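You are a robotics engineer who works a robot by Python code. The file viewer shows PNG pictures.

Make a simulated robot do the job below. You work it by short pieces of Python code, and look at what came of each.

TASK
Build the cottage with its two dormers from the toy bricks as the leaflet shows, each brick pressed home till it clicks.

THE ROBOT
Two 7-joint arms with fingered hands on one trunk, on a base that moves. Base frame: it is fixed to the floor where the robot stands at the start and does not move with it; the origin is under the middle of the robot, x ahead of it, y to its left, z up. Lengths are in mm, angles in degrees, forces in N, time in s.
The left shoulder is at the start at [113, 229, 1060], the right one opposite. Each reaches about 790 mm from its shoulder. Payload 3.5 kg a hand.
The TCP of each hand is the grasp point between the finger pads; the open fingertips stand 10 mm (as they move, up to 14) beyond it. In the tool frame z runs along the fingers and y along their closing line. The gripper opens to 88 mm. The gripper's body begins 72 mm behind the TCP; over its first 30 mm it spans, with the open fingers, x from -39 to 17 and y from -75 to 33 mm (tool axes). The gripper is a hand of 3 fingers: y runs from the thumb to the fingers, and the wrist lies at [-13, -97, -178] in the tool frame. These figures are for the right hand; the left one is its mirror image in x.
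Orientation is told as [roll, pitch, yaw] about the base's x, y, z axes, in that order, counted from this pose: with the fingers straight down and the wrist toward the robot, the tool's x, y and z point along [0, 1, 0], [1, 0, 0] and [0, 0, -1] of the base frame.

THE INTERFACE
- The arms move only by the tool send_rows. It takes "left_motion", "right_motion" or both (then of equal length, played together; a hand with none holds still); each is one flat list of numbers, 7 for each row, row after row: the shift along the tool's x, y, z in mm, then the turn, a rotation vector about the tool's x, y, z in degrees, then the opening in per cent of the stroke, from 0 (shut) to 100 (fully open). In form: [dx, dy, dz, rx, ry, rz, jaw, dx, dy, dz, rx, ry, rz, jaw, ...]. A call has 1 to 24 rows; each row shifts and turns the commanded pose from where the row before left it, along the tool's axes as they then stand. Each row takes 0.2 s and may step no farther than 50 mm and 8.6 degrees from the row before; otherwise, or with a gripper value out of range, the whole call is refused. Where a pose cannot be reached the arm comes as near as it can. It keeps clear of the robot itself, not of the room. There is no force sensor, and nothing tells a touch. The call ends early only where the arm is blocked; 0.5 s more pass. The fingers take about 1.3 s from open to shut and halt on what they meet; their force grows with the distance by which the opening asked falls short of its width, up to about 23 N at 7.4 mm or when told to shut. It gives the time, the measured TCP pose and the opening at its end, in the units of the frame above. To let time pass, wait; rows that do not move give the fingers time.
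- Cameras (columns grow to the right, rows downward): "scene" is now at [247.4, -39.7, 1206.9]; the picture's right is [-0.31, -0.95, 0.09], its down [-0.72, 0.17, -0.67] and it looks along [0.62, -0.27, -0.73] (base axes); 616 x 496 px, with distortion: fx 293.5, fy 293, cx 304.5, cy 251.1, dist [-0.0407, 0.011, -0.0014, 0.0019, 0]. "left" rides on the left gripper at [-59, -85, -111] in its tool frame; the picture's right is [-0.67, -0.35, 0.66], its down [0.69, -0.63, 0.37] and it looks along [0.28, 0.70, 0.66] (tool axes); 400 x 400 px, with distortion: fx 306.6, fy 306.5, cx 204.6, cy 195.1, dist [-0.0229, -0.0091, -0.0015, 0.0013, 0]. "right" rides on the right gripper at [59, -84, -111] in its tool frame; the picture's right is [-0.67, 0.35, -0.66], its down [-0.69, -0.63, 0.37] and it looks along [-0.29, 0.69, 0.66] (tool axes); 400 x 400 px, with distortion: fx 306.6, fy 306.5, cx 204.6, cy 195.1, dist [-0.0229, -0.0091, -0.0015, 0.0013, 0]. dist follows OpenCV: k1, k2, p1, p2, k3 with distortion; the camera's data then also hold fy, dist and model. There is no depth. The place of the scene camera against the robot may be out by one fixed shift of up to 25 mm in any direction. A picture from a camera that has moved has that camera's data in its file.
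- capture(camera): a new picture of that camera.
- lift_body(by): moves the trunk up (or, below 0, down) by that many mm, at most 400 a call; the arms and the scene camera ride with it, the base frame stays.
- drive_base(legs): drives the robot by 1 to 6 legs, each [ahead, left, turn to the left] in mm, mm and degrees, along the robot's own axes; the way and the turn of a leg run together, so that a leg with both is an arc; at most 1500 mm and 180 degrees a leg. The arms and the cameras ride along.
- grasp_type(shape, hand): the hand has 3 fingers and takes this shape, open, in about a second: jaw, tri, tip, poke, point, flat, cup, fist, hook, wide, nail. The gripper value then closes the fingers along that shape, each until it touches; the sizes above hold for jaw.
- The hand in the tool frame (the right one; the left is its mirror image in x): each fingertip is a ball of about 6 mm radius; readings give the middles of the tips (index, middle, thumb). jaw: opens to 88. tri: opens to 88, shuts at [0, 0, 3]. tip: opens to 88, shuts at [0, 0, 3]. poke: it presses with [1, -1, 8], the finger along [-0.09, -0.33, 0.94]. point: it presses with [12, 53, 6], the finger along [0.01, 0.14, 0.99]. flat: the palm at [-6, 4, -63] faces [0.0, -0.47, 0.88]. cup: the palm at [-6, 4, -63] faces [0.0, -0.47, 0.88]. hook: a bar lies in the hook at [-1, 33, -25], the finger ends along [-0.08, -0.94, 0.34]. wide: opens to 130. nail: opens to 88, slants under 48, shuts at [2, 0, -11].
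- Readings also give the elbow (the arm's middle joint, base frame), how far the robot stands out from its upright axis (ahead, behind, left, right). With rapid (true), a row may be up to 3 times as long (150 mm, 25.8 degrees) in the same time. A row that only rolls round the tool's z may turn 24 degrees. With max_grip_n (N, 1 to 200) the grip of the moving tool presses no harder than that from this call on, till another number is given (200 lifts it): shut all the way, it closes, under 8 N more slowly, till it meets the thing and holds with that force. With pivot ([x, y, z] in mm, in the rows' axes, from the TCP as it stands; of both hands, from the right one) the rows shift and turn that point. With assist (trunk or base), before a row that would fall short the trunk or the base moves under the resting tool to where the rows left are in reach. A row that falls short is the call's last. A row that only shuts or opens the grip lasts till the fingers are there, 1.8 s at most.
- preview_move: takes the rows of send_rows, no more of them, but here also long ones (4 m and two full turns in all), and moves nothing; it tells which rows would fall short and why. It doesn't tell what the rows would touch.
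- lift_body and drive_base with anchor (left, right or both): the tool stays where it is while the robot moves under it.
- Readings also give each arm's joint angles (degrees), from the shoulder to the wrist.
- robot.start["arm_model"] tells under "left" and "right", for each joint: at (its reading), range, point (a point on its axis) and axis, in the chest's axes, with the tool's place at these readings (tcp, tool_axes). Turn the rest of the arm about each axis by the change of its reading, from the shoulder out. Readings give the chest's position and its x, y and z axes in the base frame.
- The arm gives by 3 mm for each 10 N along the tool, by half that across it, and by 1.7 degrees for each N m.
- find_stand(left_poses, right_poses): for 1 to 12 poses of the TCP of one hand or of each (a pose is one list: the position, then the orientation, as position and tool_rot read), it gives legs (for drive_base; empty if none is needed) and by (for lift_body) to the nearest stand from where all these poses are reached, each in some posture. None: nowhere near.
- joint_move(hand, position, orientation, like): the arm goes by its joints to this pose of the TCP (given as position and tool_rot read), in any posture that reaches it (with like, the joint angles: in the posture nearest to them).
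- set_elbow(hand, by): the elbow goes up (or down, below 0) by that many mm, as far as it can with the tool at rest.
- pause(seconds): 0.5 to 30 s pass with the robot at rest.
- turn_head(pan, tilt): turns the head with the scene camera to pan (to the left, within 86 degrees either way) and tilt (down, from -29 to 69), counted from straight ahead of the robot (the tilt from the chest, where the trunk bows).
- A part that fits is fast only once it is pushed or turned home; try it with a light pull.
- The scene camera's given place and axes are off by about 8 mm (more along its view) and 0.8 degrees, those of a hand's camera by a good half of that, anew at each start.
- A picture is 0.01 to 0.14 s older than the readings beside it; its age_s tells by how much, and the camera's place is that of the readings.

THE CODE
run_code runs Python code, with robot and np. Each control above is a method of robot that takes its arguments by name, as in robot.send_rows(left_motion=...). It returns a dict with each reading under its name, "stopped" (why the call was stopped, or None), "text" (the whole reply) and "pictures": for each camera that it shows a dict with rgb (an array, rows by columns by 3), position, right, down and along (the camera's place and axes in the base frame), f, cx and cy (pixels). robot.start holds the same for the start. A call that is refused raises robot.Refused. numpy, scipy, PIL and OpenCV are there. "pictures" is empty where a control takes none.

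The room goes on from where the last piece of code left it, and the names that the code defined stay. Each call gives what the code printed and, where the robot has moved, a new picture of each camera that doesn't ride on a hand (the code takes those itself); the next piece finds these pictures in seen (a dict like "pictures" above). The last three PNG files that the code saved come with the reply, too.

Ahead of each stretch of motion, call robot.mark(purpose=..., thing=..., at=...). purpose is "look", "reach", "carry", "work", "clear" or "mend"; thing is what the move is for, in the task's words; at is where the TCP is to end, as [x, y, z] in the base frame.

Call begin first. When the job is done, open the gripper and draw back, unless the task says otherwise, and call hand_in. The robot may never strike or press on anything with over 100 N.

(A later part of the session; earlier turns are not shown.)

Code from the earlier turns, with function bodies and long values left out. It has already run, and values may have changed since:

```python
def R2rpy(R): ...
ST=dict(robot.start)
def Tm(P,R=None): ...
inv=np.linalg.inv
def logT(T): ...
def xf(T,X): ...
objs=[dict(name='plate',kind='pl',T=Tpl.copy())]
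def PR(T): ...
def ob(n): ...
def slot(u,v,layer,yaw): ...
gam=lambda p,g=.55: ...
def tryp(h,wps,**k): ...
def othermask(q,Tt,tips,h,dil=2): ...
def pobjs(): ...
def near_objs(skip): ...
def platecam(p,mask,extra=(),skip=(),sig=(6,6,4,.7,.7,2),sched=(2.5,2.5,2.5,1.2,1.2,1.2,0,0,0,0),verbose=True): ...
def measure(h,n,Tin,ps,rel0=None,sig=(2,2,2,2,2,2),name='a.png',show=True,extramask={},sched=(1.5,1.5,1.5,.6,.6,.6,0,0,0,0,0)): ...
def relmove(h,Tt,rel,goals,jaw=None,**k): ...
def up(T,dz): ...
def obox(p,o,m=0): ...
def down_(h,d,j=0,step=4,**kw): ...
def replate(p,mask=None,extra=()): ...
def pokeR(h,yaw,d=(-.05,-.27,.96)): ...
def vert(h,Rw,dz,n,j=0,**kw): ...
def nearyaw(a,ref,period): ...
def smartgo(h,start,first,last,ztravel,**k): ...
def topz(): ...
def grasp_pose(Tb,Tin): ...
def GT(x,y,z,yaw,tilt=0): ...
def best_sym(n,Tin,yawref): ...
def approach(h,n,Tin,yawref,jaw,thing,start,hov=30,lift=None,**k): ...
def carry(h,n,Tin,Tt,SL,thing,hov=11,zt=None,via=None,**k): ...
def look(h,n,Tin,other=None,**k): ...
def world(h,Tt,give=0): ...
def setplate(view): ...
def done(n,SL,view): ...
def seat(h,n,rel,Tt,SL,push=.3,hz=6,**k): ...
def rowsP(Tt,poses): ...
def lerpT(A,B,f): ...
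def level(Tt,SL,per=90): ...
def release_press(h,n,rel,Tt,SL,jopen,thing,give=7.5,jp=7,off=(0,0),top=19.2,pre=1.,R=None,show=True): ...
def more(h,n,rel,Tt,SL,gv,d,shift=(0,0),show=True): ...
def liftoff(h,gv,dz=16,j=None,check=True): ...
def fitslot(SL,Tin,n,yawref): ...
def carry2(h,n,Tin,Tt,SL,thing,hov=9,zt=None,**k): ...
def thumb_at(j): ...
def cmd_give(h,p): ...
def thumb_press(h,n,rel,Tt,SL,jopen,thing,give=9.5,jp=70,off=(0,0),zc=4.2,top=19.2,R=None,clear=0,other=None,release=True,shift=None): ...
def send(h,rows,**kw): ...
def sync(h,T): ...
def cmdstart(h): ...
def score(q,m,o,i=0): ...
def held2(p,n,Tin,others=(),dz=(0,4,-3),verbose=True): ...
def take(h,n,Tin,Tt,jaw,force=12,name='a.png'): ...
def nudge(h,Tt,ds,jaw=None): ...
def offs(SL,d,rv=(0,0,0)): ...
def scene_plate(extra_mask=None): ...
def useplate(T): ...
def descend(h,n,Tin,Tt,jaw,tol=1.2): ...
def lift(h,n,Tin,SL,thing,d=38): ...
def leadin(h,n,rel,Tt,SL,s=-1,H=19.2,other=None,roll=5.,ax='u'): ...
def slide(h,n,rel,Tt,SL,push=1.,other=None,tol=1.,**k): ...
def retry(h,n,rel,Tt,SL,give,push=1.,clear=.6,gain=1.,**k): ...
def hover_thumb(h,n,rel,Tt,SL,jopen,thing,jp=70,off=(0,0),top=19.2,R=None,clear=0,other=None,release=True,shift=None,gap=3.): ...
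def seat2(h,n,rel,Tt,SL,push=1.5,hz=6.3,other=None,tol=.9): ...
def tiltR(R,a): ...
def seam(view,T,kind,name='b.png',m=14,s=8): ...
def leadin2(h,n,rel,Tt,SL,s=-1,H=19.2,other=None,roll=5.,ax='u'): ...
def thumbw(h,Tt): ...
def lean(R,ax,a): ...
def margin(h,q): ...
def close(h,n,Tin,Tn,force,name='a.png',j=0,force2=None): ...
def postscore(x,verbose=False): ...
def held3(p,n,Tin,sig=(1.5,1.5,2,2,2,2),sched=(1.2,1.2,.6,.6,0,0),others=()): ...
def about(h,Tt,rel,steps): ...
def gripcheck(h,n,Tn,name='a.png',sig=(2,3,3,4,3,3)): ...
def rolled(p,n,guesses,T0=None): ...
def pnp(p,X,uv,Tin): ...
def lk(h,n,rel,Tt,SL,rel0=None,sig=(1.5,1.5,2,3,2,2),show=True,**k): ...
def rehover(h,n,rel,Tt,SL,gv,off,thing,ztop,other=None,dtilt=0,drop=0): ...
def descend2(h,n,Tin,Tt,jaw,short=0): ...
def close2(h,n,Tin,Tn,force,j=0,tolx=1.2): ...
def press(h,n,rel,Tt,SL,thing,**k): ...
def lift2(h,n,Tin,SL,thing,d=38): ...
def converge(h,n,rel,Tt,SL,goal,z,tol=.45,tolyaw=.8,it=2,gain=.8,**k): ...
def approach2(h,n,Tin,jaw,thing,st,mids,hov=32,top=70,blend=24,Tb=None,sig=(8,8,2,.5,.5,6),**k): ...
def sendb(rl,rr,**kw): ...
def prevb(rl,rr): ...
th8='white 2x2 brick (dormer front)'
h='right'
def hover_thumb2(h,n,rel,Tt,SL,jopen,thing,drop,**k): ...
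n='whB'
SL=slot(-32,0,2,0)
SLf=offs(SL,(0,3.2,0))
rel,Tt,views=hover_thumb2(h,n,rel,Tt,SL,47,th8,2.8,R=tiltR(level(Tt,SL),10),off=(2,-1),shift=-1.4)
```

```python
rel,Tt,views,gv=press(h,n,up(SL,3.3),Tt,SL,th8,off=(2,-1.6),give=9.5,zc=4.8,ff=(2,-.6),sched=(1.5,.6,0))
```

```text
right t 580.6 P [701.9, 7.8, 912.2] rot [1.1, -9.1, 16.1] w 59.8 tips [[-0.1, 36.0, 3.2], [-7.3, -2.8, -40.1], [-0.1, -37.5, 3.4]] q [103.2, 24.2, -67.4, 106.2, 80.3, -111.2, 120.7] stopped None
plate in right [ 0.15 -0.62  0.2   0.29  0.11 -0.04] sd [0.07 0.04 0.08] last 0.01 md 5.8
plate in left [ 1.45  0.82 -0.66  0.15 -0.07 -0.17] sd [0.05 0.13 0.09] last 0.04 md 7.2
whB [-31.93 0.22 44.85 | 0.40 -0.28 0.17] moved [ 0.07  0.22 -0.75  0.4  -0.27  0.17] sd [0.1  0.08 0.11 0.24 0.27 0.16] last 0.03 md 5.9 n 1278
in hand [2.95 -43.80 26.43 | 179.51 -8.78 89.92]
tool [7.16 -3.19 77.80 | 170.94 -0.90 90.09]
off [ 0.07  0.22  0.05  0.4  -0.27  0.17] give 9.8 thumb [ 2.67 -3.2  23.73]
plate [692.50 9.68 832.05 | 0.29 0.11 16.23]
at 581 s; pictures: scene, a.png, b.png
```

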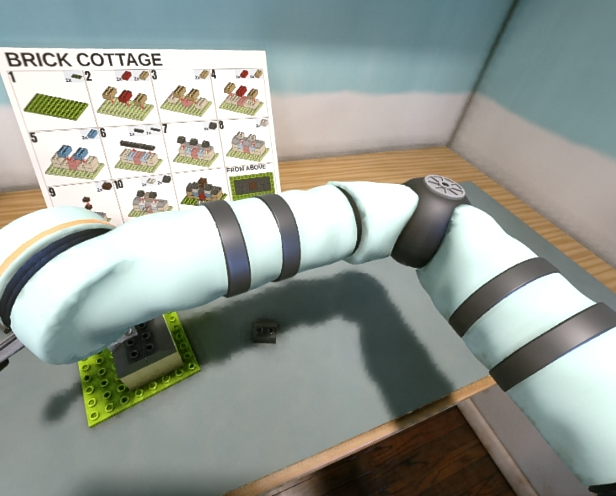

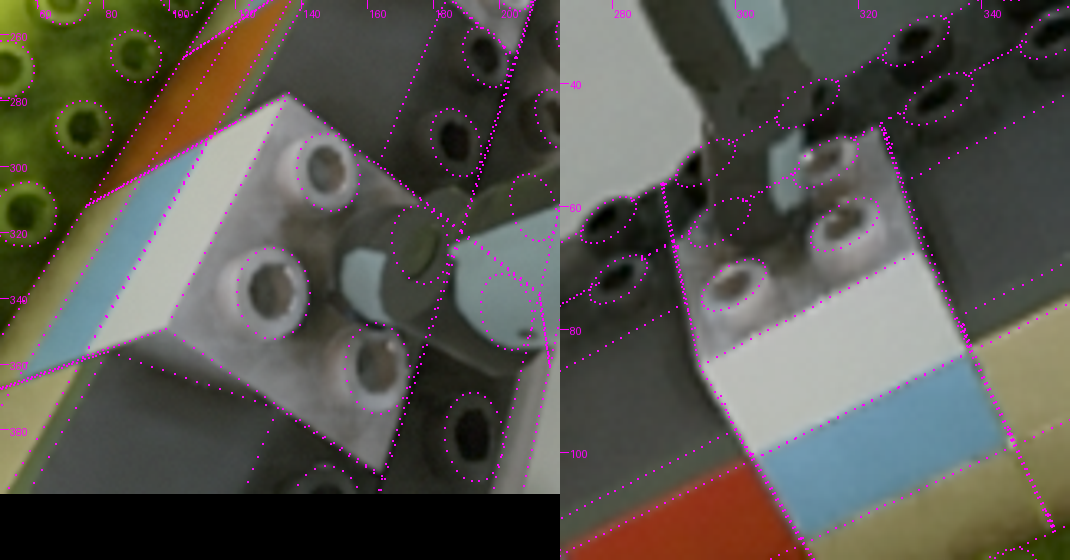

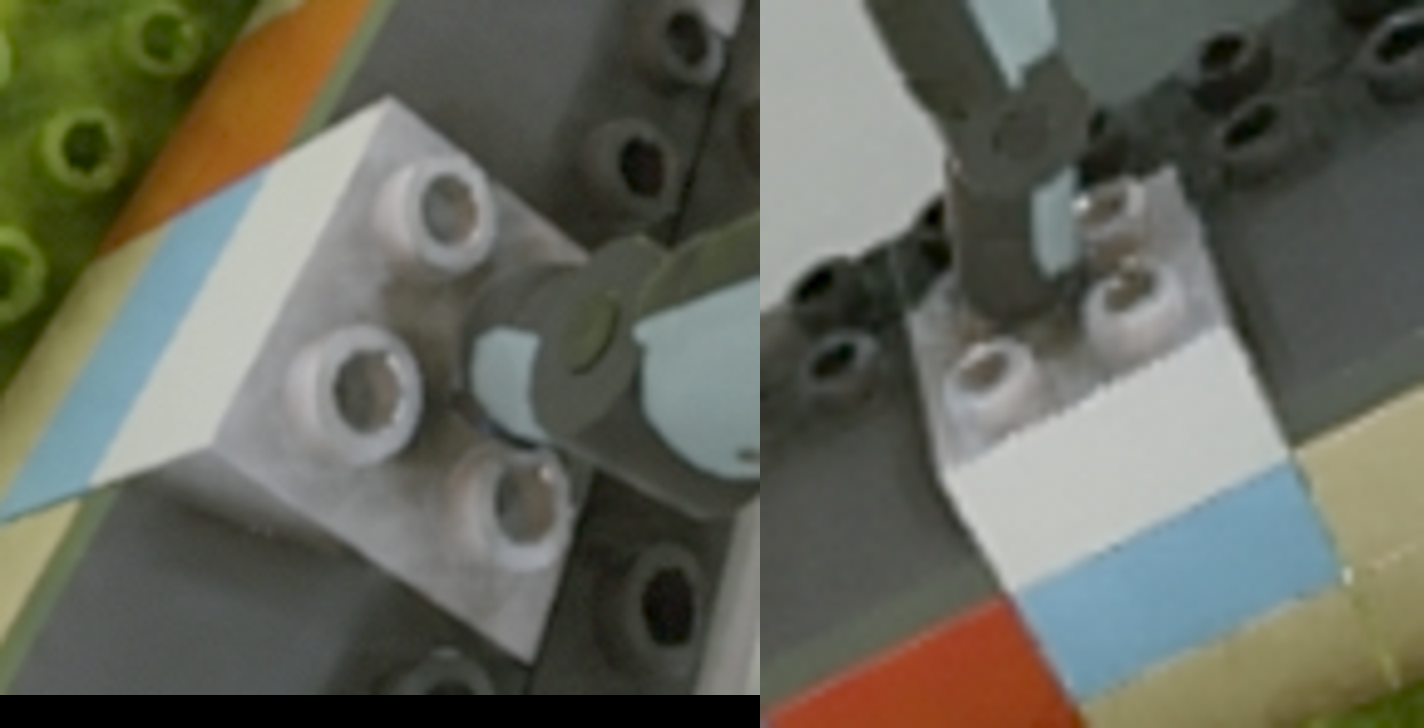

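```python
done(n,SL,views[0])
n='brA'; th9='brown 2x2 brick (chimney)'; SL=slot(0,-16,3,0); Tin=GT(0,-1,15.2,90)
Tb=ob(n)['T']@Tm([0,0,0],90); ob(n)['T']=Tb
st=cmdstart(h)
Tt=approach2(h,n,Tin,52,th9,st,[(st[0]+[0,0,58],None,None)],hov=34,top=105)
```

```text
plate [692.50 9.68 832.05 | 0.29 0.11 16.23]
aim minus tracked [ 1.78 -1.61 -0.25]
(True, 11, 'every row is in reach')
right t 583.3 P [828.0, -238.4, 879.1] rot [0.3, -0.5, 53.8] w 45.1 tips [[0.3, 28.5, 2.0], [-6.4, -3.0, -38.9], [1.0, -30.0, 3.3]] q [76.8, 52.5, -39.4, 89.6, 104.9, -84.1, 17.0] stopped None
brA [830.09 -240.32 830.97 | -0.13 -0.14 53.73] moved [-0.25 -1.59 -0.88 -0.13 -0.14 -0.32] sd [0.27 0.17 0.41 0.31 0.32 0.32] last 0.01 md 4.3 n 3963
[830.09 -240.32 830.97 | -0.13 -0.14 53.73]
at 583 s; pictures: scene, a.png
```

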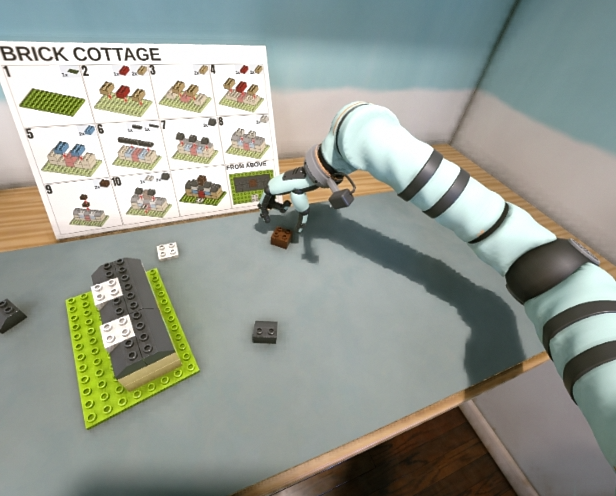

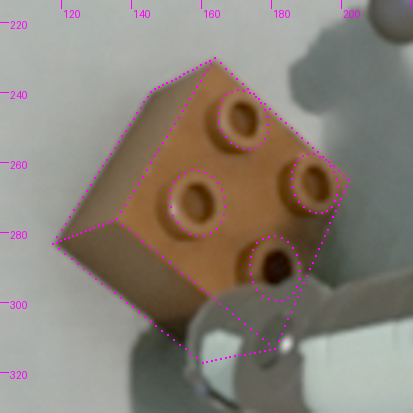

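```python
Tt,Tn=descend2(h,n,Tin,Tt,52)
```

```text
right t 584.3 P [831.0, -238.4, 846.6] rot [-0.3, -0.1, 53.7] w 45.1 tips [[0.0, 29.2, 3.7], [-6.4, -3.0, -38.9], [1.0, -30.0, 3.3]] q [73.0, 50.0, -38.7, 88.4, 100.6, -82.4, 14.4] stopped None
brA [829.19 -240.36 831.19 | -0.03 -0.39 53.92] moved [-0.56  0.7   0.22  0.1  -0.26  0.18] sd [0.26 0.16 0.33 0.29 0.3  0.29] last 0.02 md 4.1 n 5086
in tool [0.09 -1.04 15.10 | -179.97 0.37 90.03]
tips in brick [[30.3, -0.1, 11.2], [-1.6, -6.5, 54.0], [-28.9, 0.9, 12.0]]
at 584 s; pictures: scene, a.png
```

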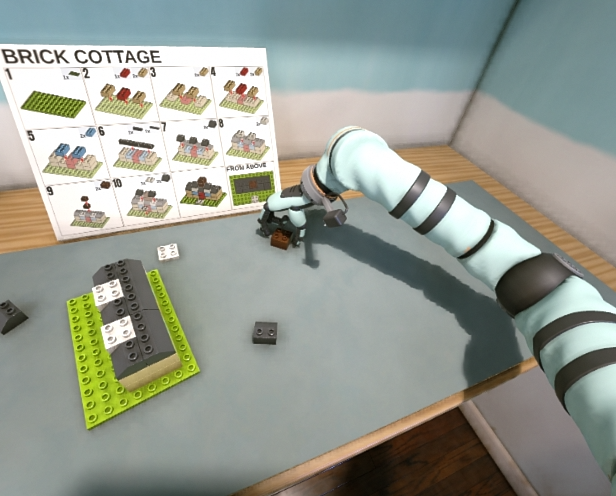

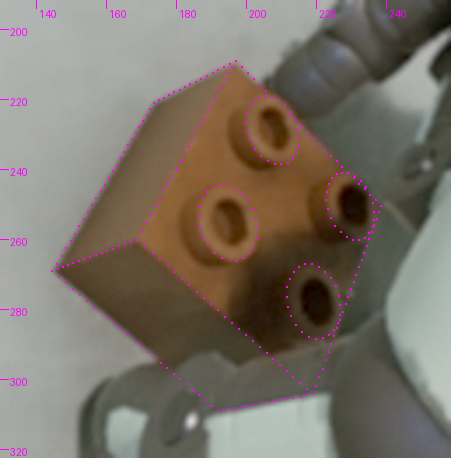

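```python
Tt,Tn=close2(h,n,Tn,Tn,7)
r_=scene_plate(); Tp=r_[2]; useplate(Tp)
t=xf(inv(Tn),ST[h+'_fingertips'])[[0,2]]; assert (t[:,2]<15).all() and abs(t[0,0]-t[1,0]-40)<2.5
Tt,Tin=lift2(h,n,Tn,SL,th9)
```

```text
right t 585.8 P [830.8, -238.4, 847.1] rot [-0.3, -0.1, 53.7] w 27.3 tips [[-0.2, 19.3, 2.5], [-7.4, -2.6, -43.4], [-0.2, -21.2, 2.7]] q [73.0, 50.0, -38.7, 88.5, 100.6, -82.4, 14.4] stopped None
in hand [-0.29 -0.43 15.11 | 179.81 0.12 89.63] md 4.4 sd [0.34 0.18 0.41 0.39 0.41 0.33]
tips apart 29.5 world [829.73 -240.02 831.64 | -0.30 -0.14 54.32]
tips in brick [[19.8, -0.1, 12.6], [-2.1, -7.3, 58.5], [-20.7, 0.2, 12.5]]
plate in scene [ 1.59 -0.48  0.41 -0.03  0.08 -0.07] sd [0.13 0.06 0.16] last 0.01 md 9.0
plate (scene) [694.16 9.66 832.26 | -0.03 0.08 16.16]
right t 587.3 P [831.0, -241.2, 884.2] rot [-0.3, -0.1, 53.7] w 27.3 tips [[-0.2, 19.3, 2.5], [-7.5, -2.3, -49.1], [-0.2, -21.2, 2.7]] q [77.1, 51.7, -38.4, 88.3, 105.1, -86.1, 16.7] stopped None
in hand [-0.53 -0.16 15.41 | 179.66 0.18 90.02] md 4.5 sd [0.47 0.23 0.45 0.38 0.49 0.32]
tips apart 29.7 world [831.28 -242.51 869.81 | -0.52 -0.14 53.83]
tips in brick [[19.5, 0.3, 12.8], [-1.9, -7.4, 64.5], [-21.0, 0.2, 12.8]]
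moved in hand [ 0.26 -0.24 -0.3  -0.15 -0.06 -0.4 ]
at 587 s; pictures: scene, a.png, b.png
```

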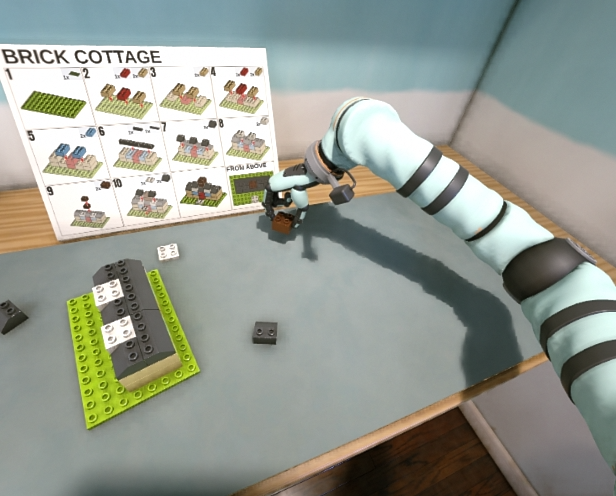

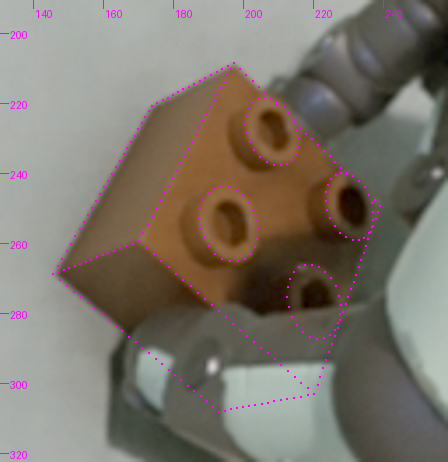

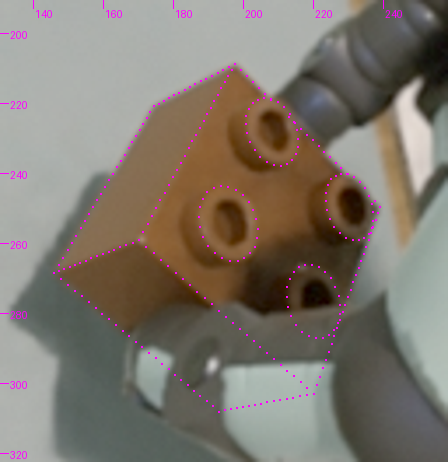

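```python
carry2(h,n,Tin,Tt,offs(SL,(-1.2,0,0)),th9,hov=10,v=40)
rel,Tt,views=look(h,n,Tin,sig=(1,1,1,1.5,1.5,1.5),sched=(1.5,.6,0)); print('off',rel[:3,3]-SL[:3,3],logT(inv(SL)@rel)[3:]); setplate(views[0])
```

```text
goal [697.54  -5.56 911.26] [ 0.34  0.18 16.18]
11 rows; err [ 0.96  2.56 -0.86]
right t 589.9 P [698.5, -3.0, 920.4] rot [0.3, 0.2, 16.2] w 27.3 tips [[-0.2, 19.3, 2.5], [-7.5, -2.3, -49.1], [0.2, -20.6, 3.2]] q [109.0, 26.8, -68.0, 102.8, 94.0, -108.9, 117.0] stopped None
plate in right [-1.31  0.23  0.18  0.13 -0.02  0.03] sd [0.07 0.04 0.1 ] last 0.02 md 5.8
plate in left [ 0.85  1.5  -0.13  0.16  0.02 -0.02] sd [0.04 0.11 0.08] last 0.04 md 7.5
brA [-0.78 -12.19 73.47 | 0.56 0.45 -0.29] moved [-1.19  0.75  1.29  0.79  0.5  -0.33] sd [0.14 0.14 0.1  0.29 0.37 0.3 ] last 0.03 md 3.3 n 1358
in hand [0.23 -1.36 14.12 | -179.54 -0.31 90.35]
tool [0.61 -12.44 87.58 | -179.86 -0.11 90.06]
off [-0.78  3.81  9.47] [ 0.57  0.45 -0.3 ]
plate [692.83 9.52 832.03 | 0.13 -0.02 16.18]
at 590 s; pictures: scene, a.png
```

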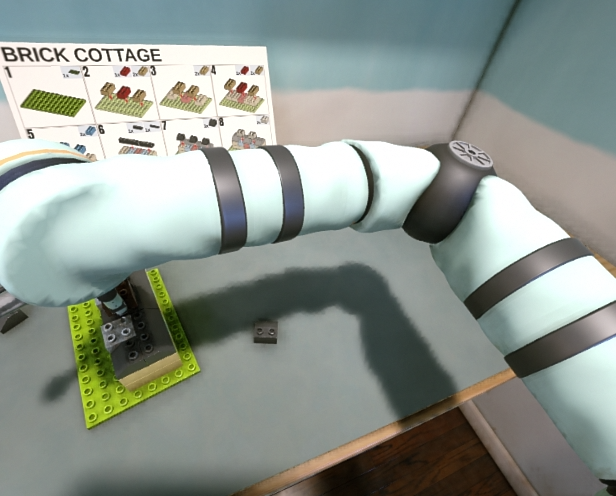

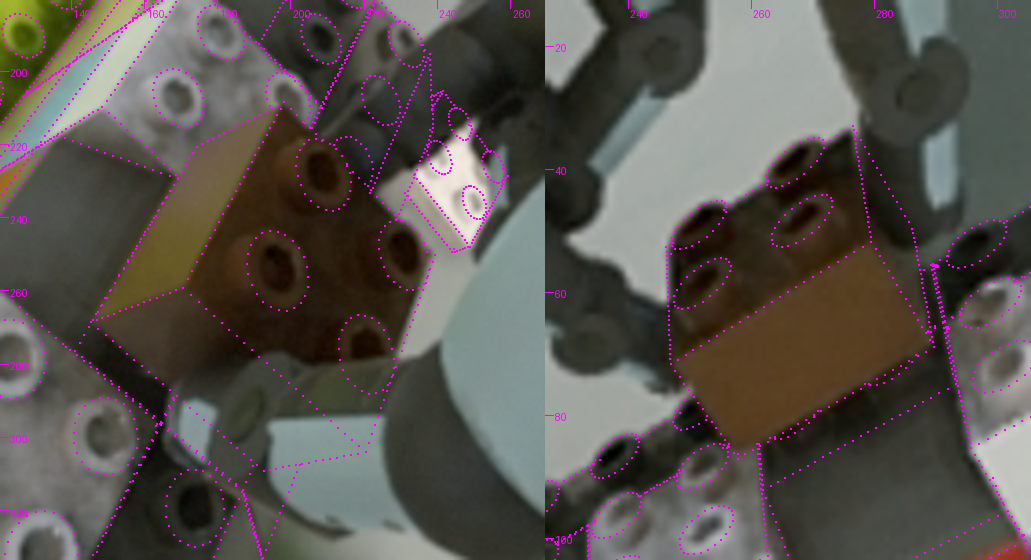

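```python
sync(h,objs[0]['T']@Tt)
about(h,Tt,rel,[(.3,-2.0,-1.3,-.2,-.2,.15),(.25,-1.5,-1.7,-.2,-.1,.1)])
rel,Tt,views=lk(h,n,rel,Tt,SL,sig=(.7,.7,.7,1,1,1))
```

```text
right t 590.5 P [700.9, -5.9, 918.9] rot [0.4, 0.0, 16.3] w 27.3 tips [[-0.2, 19.3, 2.5], [-7.5, -2.3, -49.1], [0.2, -20.6, 3.2]] q [108.5, 27.3, -68.1, 103.3, 93.5, -108.6, 116.7] stopped None
plate in right [-0.06 -0.15  1.58  0.25 -0.02 -0.04] sd [0.07 0.03 0.1 ] last 0.02 md 5.7
plate in left [ 2.3   1.12 -0.3   0.15  0.02 -0.05] sd [0.04 0.11 0.08] last 0.02 md 6.8
brA [-0.69 -15.56 71.19 | 0.56 0.72 -0.13] moved [-0.15  0.04 -0.01 -0.03  0.31  0.09] sd [0.13 0.13 0.1  0.28 0.36 0.3 ] last 0.03 md 3.0 n 1336
in hand [0.27 -1.51 14.13 | -179.58 -0.62 90.26]
tool [0.85 -15.87 85.32 | -179.90 -0.14 90.13]
off [-0.69  0.44  7.19] [ 0.56  0.72 -0.13]
plate [692.82 9.36 833.43 | 0.25 -0.02 16.15]
at 590 s; pictures: scene, a.png
```

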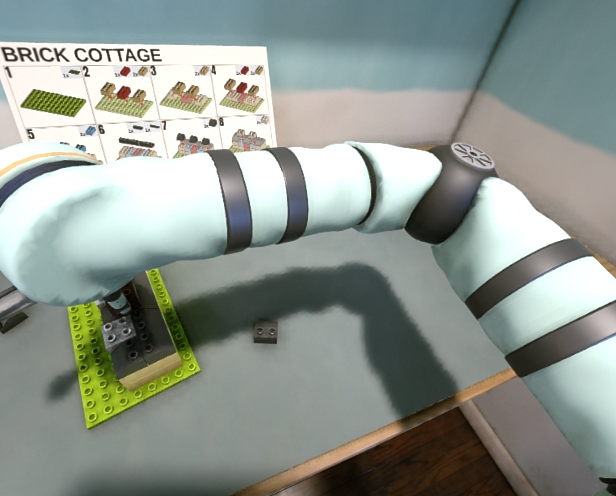

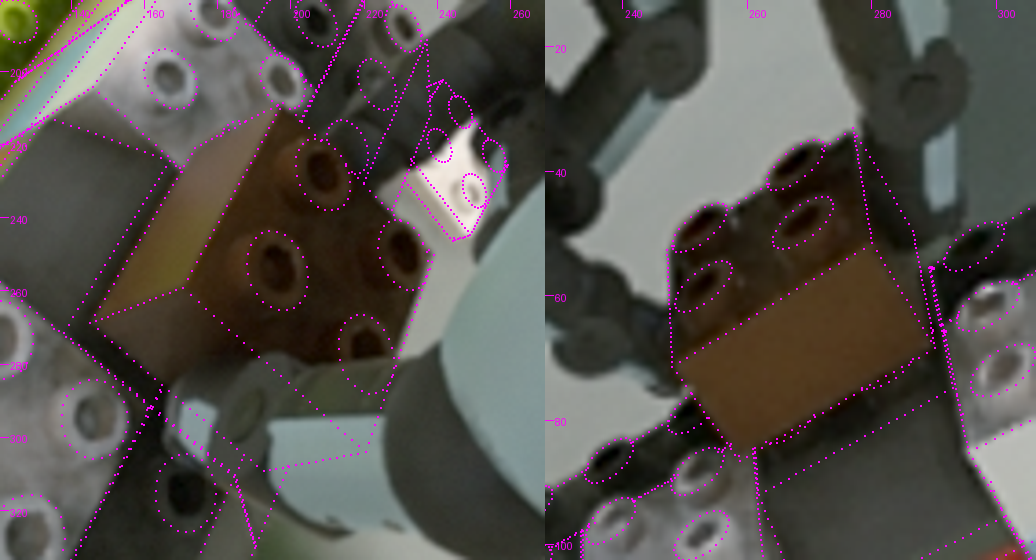

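```python
about(h,Tt,rel,[(.5,-.25,-1.5,-.2,-.3,.1),(0,0,-2.0,0),(0,0,-1.7,0)])
rel,Tt,views=lk(h,n,rel,Tt,SL,rel0=up(SL,3.6),sig=(1,1,2,2,1.5,1))
print(xf(Tt,ST[h+'_fingertips'])-SL[:3,3])
```

```text
right t 591.5 P [699.8, -4.4, 914.7] rot [0.0, -0.3, 16.2] w 27.0 tips [[-0.2, 19.3, 2.5], [-7.5, -2.3, -49.1], [0.1, -21.0, 2.6]] q [108.1, 26.9, -68.5, 103.0, 92.4, -108.4, 116.4] stopped None
plate in right [0.29 0.21 1.59 0.16 0.02 0.02] sd [0.07 0.03 0.09] last 0.04 md 5.9
plate in left [ 2.37  1.34 -0.19  0.2   0.04 -0.01] sd [0.04 0.11 0.08] last 0.01 md 7.6
brA [0.53 -15.46 67.99 | -0.60 0.93 -0.73] moved [ 0.53  0.54  0.39 -0.6   0.94 -0.72] sd [0.14 0.14 0.1  0.29 0.39 0.31] last 0.04 md 3.1 n 1316
in hand [0.18 -1.91 13.39 | 179.57 -1.20 90.85]
tool [2.38 -15.59 81.38 | 179.73 0.17 90.12]
off [0.53 0.54 3.99] [-0.6   0.93 -0.73]
plate [693.03 9.64 833.44 | 0.16 0.02 16.17]
[[ 21.69   0.24  14.97]
 [ -0.14  -6.95  66.5 ]
 [-18.61   0.45  14.69]]
at 591 s; pictures: scene, a.png
```

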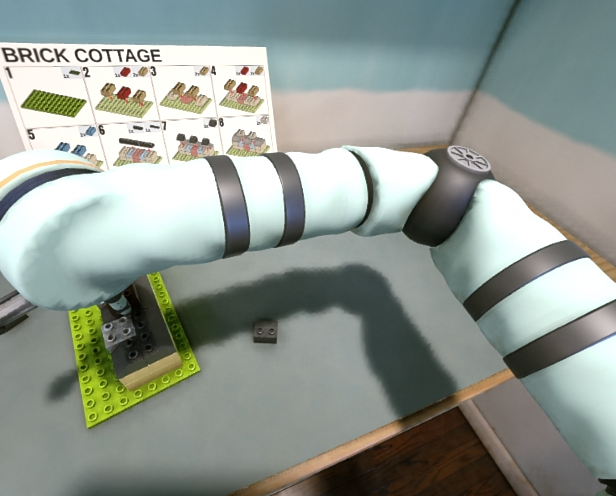

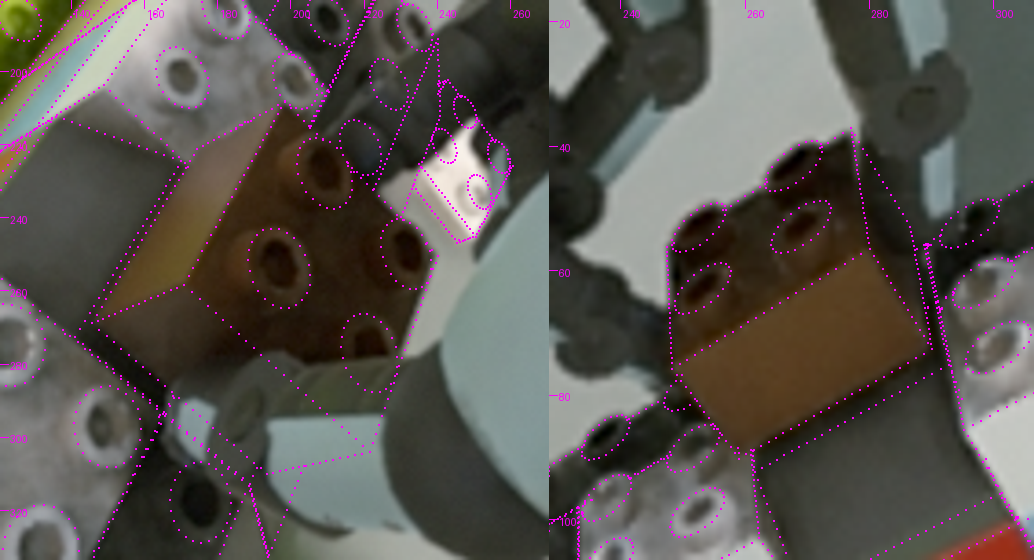

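```python
about(h,Tt,rel,[(-1.1,-.5,0,0)])
rel,Tt,views=lk(h,n,rel,Tt,SL,rel0=up(SL,3.6),sig=(1,1,2,2,1.5,1))
```

```text
right t 592.0 P [699.5, -4.8, 914.6] rot [0.0, -0.4, 16.2] w 27.0 tips [[-0.2, 19.3, 2.5], [-7.5, -2.3, -49.1], [0.2, -20.4, 3.4]] q [108.1, 27.1, -68.5, 103.3, 92.5, -108.4, 116.7] stopped None
plate in right [-0.07 -0.05  1.55  0.16 -0.02  0.01] sd [0.07 0.03 0.09] last 0.01 md 5.9
plate in left [ 2.03  1.06 -0.17  0.18  0.05 -0.05] sd [0.04 0.11 0.08] last 0.01 md 7.1
brA [0.50 -15.52 68.07 | -0.73 0.95 -0.70] moved [ 0.49  0.48  0.47 -0.72  0.96 -0.69] sd [0.14 0.14 0.1  0.29 0.38 0.3 ] last 0.04 md 2.9 n 1306
in hand [0.33 -1.68 13.25 | 179.42 -1.20 90.80]
tool [2.12 -15.81 81.32 | 179.76 0.16 90.10]
off [0.5  0.48 4.07] [-0.73  0.95 -0.7 ]
plate [692.97 9.58 833.40 | 0.16 -0.02 16.17]
at 592 s; pictures: scene, a.png
```

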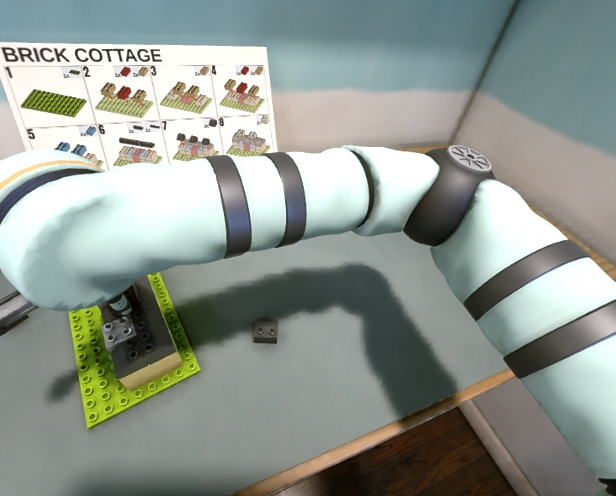

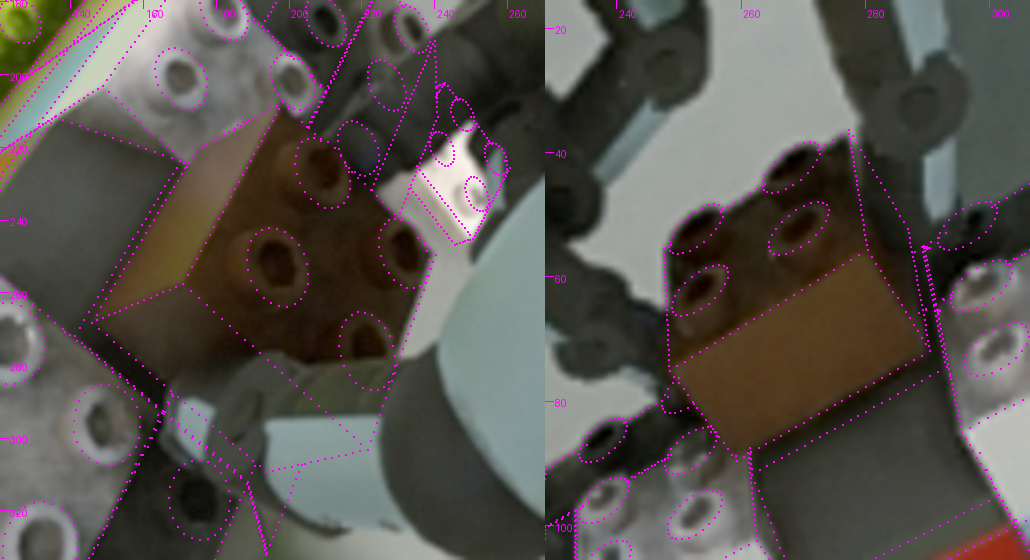

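```python
sync(h,objs[0]['T']@Tt)
rel,Tt,views=hover_thumb(h,n,rel,Tt,SL,47,th9,R=tiltR(level(Tt,SL),7),off=(2,-.5),shift=-1.2)
print(thumbw(h,Tt)-SL[:3,3])
```

```text
right t 594.9 P [735.0, 2.8, 939.2] rot [0.0, -7.1, 16.4] w 61.6 tips [[0.4, 37.3, 3.9], [-6.5, -2.8, -39.7], [-0.8, -37.1, 2.6]] q [107.8, 26.3, -66.3, 99.5, 85.1, -106.8, 112.2] stopped None
plate in right [-0.64 -0.33  1.79  0.24 -0.01  0.08] sd [0.11 0.06 0.15] last 0.02 md 6.6
plate in left [ 2.42  1.22 -0.23  0.22  0.03  0.  ] sd [0.04 0.1  0.07] last 0.03 md 6.9
brA [-0.00 -15.98 67.28 | -0.67 0.59 0.22] moved [-0.48 -0.45 -0.79  0.05 -0.36  0.92] sd [0.09 0.11 0.11 0.27 0.25 0.22] last 0.01 md 3.3 n 1617
in hand [1.96 -41.30 34.83 | 179.57 -7.58 89.90]
tool [36.76 -17.70 106.88 | 173.02 0.23 90.12]
off [-0.    0.02  3.28 -0.67  0.59  0.22] thumb [ 0.25 -2.6  35.79]
[ 0.25 -2.6  35.79]
at 595 s; pictures: scene, a.png
```

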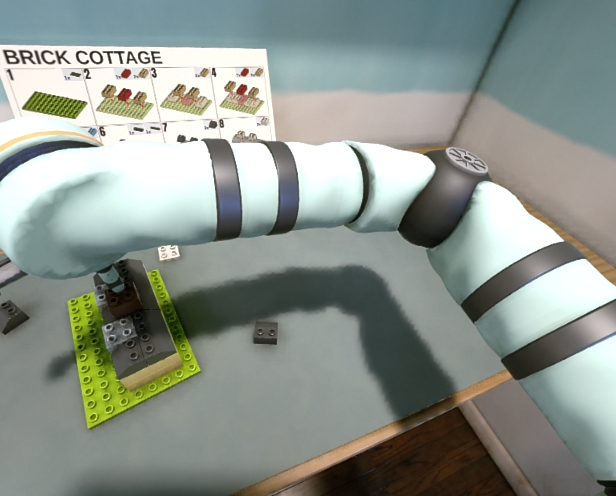

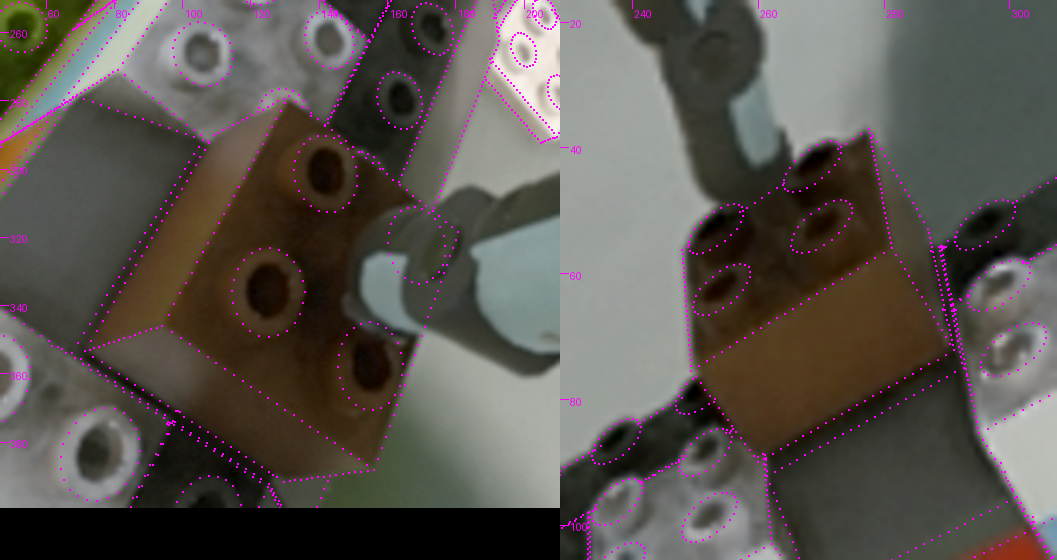

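```python
rel,Tt,views,gv=press(h,n,rel,Tt,SL,th9,off=(2,-.2),give=9.5,zc=4.6,ff=(2,0),sched=(1.5,.6,0))
```

```text
right t 596.5 P [736.1, 6.6, 928.3] rot [0.4, -6.0, 16.1] w 60.6 tips [[0.4, 37.3, 3.9], [-6.5, -2.8, -39.7], [-0.8, -37.7, 1.6]] q [106.5, 25.1, -66.7, 97.4, 83.7, -105.1, 110.6] stopped None
plate in right [-0.81  1.51  1.25  0.27 -0.06 -0.01] sd [0.09 0.05 0.13] last 0.02 md 5.8
plate in left [ 1.1  -0.41 -1.1   0.19  0.06 -0.09] sd [0.04 0.1  0.07] last 0.02 md 7.4
brA [0.07 -15.96 63.81 | 0.20 0.20 0.14] moved [ 0.07  0.05 -0.99  0.2   0.2   0.14] sd [0.1  0.11 0.12 0.27 0.27 0.19] last 0.03 md 3.1 n 1265
in hand [-1.43 -42.87 26.75 | -179.85 -6.23 89.97]
tool [39.89 -14.48 94.92 | 173.97 -0.06 90.11]
off [ 0.07  0.04 -0.19  0.2   0.2   0.14] give 9.5 thumb [ 2.56  0.65 25.37]
plate [691.77 10.81 833.10 | 0.27 -0.06 16.16]
at 597 s; pictures: scene, a.png, b.png
```

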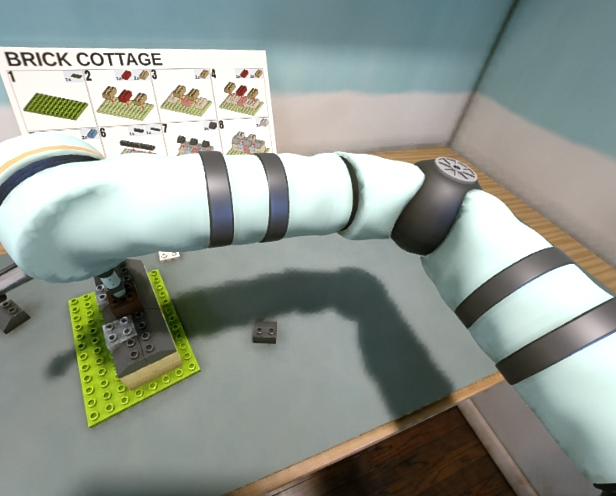

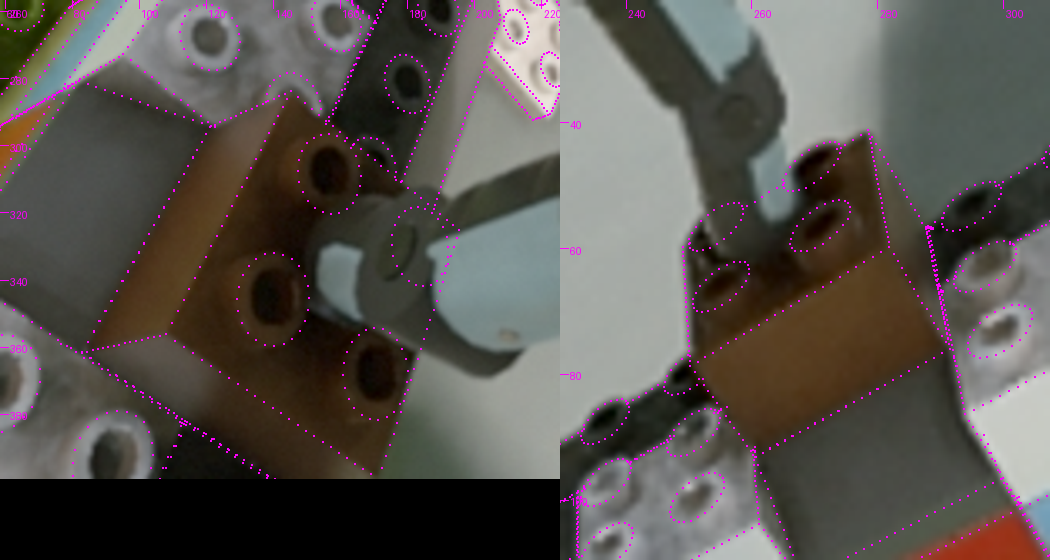

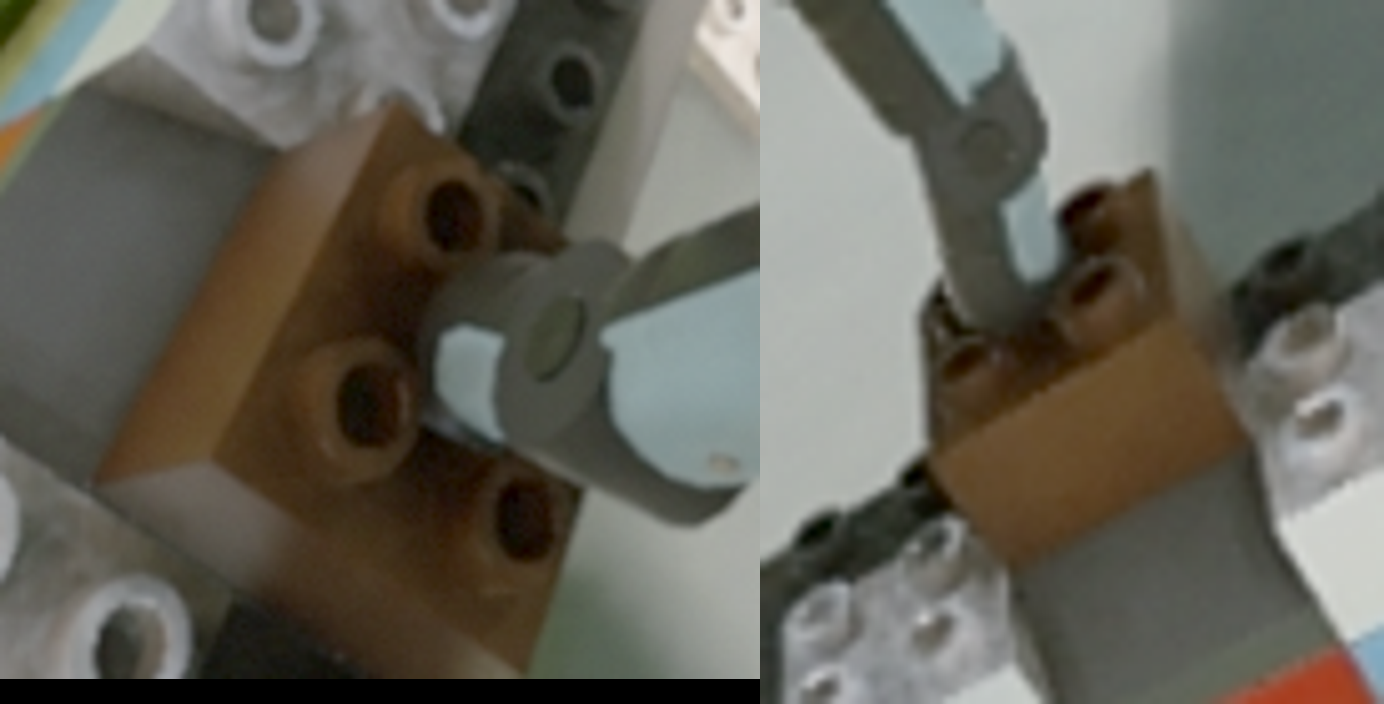

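```python
done(n,SL,views[0])
n='brB'; SL=slot(0,-16,4,0); Tin=GT(0,-1,14.5,90)
st=cmdstart(h)
for k in (0,90):
    Tb=ob(n)['T']@Tm([0,0,0],k); P,R=PR(Tb@inv(Tin))
    print(R2rpy(R),tryp(h,[(st[0]+[0,0,55],None,None),(P+[0,0,105],R,52),(P+[0,0,34],R,52),(P-[0,0,3],R,52)],start=st,blend=24))
```

```text
plate [691.77 10.81 833.10 | 0.27 -0.06 16.16]
aim minus tracked [1.24 0.01 0.9 ]
[ -0.     0.   -39.13] (True, 20, 'every row is in reach')
[ 0.    0.   50.87] (True, 20, 'every row is in reach')
at 597 s; pictures: scene
```

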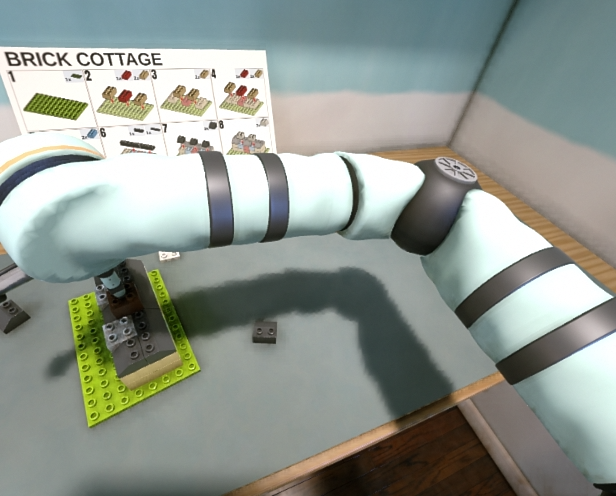

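```python
Tt=approach2(h,n,Tin,52,th9,st,[(st[0]+[0,0,55],None,None)],hov=34,top=105)
```

```text
(True, 19, 'every row is in reach')
right t 601.4 P [810.9, -632.9, 876.7] rot [0.1, 0.1, -39.2] w 46.3 tips [[0.5, 29.3, 4.5], [-6.5, -2.8, -39.7], [0.2, -29.3, 3.0]] q [72.1, 91.4, -56.6, 85.5, 87.5, -76.8, 82.0] stopped None
brB [808.70 -633.43 832.02 | 0.23 0.10 -39.19] moved [-0.45  1.45  0.18  0.23  0.1  -0.06] sd [0.38 0.26 0.55 0.38 0.4  0.49] last 0.03 md 2.1 n 4308
[808.70 -633.43 832.02 | 0.23 0.10 -39.19]
at 601 s; pictures: scene, a.png
```

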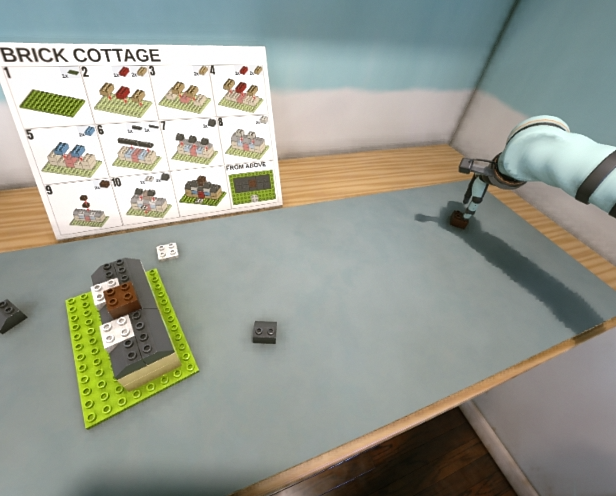

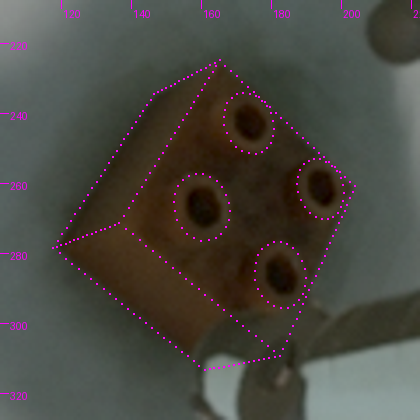

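```python
Tt,Tn=descend2(h,n,Tin,Tt,52)
assert abs(Tn[0,3])<3 and abs(Tn[1,3])<4 and 12<Tn[2,3]<17
Tt,Tn=close2(h,n,Tn,Tn,7)
r_=scene_plate(); Tp=r_[2]; useplate(Tp)
t=xf(inv(Tn),ST[h+'_fingertips'])[[0,2]]; assert (t[:,2]<15).all() and abs(t[0,0]-t[1,0]-40)<2.5
Tt,Tin=lift2(h,n,Tn,SL,th9)
```

```text
right t 602.6 P [811.6, -635.8, 849.2] rot [0.1, 0.1, -39.3] w 46.3 tips [[0.5, 29.3, 4.5], [-6.5, -2.8, -39.7], [0.2, -29.3, 3.0]] q [69.4, 90.3, -57.2, 85.4, 84.4, -73.2, 82.7] stopped None
brB [809.55 -633.62 832.74 | 0.49 0.17 -38.96] moved [0.77 0.39 0.72 0.26 0.07 0.24] sd [0.35 0.24 0.39 0.33 0.37 0.4 ] last 0.03 md 2.2 n 5060
in tool [0.27 -0.45 16.47 | -179.52 -0.05 89.77]
tips in brick [[29.7, 0.2, 12.0], [-2.4, -6.3, 56.2], [-28.9, 0.2, 13.4]]
right t 604.1 P [811.4, -635.8, 849.3] rot [0.1, 0.1, -39.2] w 27.3 tips [[0.3, 18.2, 2.8], [-6.9, -2.4, -43.8], [0.3, -21.1, 1.8]] q [69.4, 90.3, -57.2, 85.4, 84.4, -73.2, 82.8] stopped None
in hand [0.54 -2.17 15.24 | -178.95 0.41 90.29] md 1.9 sd [0.52 0.31 0.51 0.56 0.71 0.5 ]
tips apart 29.0 world [808.23 -632.24 834.09 | 1.06 -0.29 -39.47]
tips in brick [[20.5, 0.1, 12.3], [0.2, -6.4, 59.2], [-18.8, -0.1, 13.6]]
plate in scene [ 2.18 -1.65  0.34 -0.04  0.1   0.02] sd [0.12 0.06 0.16] last 0.02 md 9.0
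plate (scene) [694.33 9.83 832.19 | -0.04 0.10 16.19]
right t 605.5 P [808.0, -636.5, 888.1] rot [0.1, 0.1, -39.3] w 27.3 tips [[0.3, 18.2, 2.8], [-7.0, -1.7, -49.2], [0.3, -21.1, 1.8]] q [72.4, 92.1, -55.5, 85.5, 88.8, -78.2, 81.4] stopped None
in hand [-0.19 -1.26 16.42 | -179.42 0.38 90.44] md 2.4 sd [0.38 0.23 0.38 0.38 0.51 0.35]
tips apart 29.4 world [806.55 -634.77 869.13 | 0.73 -0.18 -39.55]
tips in brick [[19.5, 0.8, 13.5], [0.0, -6.2, 65.7], [-19.7, 0.5, 14.8]]
moved in hand [ 0.9  -0.74 -1.18 -0.47  0.02 -0.15]
at 605 s; pictures: scene, a.png, b.png
```

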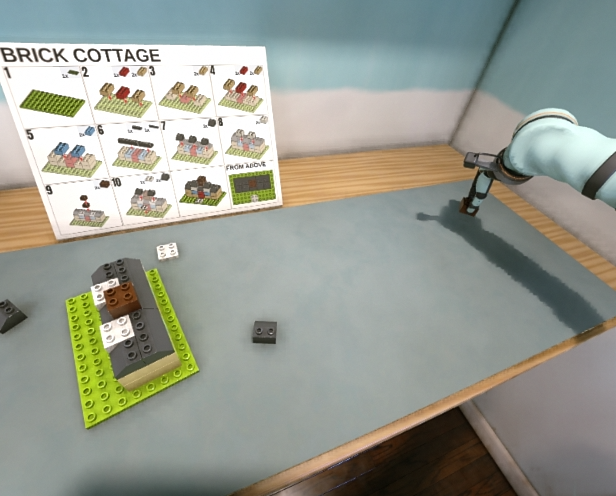

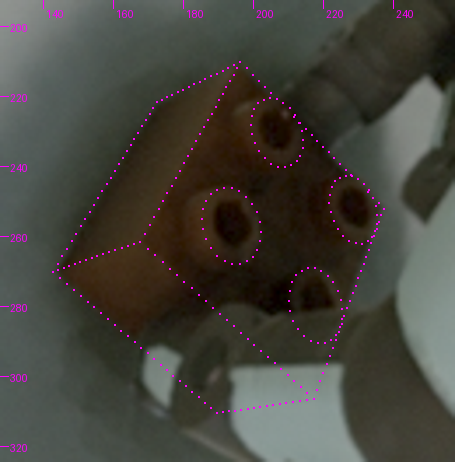

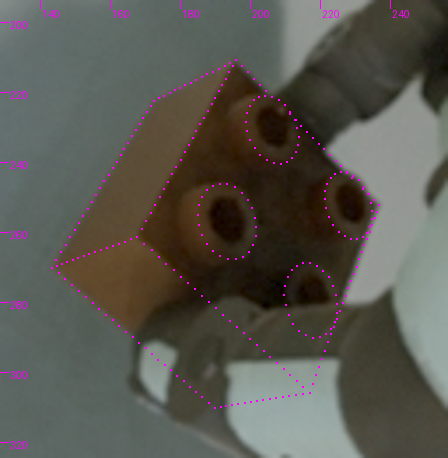

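```python
carry2(h,n,Tin,Tt,offs(SL,(-1.2,-1.5,0)),th9,hov=10,v=42)
rel,Tt,views=look(h,n,Tin,sig=(1,1,1,1.5,1.5,1.5),sched=(1.5,.6,0)); print('off',rel[:3,3]-SL[:3,3],logT(inv(SL)@rel)[3:]); setplate(views[0])
```

```text
goal [699.26  -6.58 931.46] [-0.57  0.38 16.63]
20 rows; err [ 0.54  1.78 -1.86]
right t 610.4 P [699.8, -4.8, 939.6] rot [-0.7, 0.4, 16.3] w 27.3 tips [[0.3, 18.2, 2.8], [-7.0, -1.7, -49.2], [0.3, -21.1, 1.8]] q [110.3, 27.1, -66.4, 101.3, 96.9, -110.9, 115.4] stopped None
plate in right [-0.46  0.78 -0.46  0.25  0.03  0.01] sd [0.08 0.04 0.12] last 0.03 md 5.2
plate in left [1.27 1.53 1.01 0.24 0.13 0.03] sd [0.04 0.1  0.07] last 0.00 md 7.1
brB [0.54 -16.70 90.97 | -0.27 1.11 0.13] moved [-0.98  0.49  1.05  0.03  1.03  0.34] sd [0.12 0.11 0.08 0.25 0.34 0.26] last 0.03 md 3.1 n 1426
in hand [0.30 -2.24 15.37 | -179.39 -0.65 90.09]
tool [2.90 -16.75 106.32 | -179.54 0.87 90.24]
off [ 0.54 -0.7   7.77] [-0.27  1.11  0.14]
plate [693.66 10.45 831.39 | 0.25 0.03 16.20]
at 610 s; pictures: scene, a.png
```

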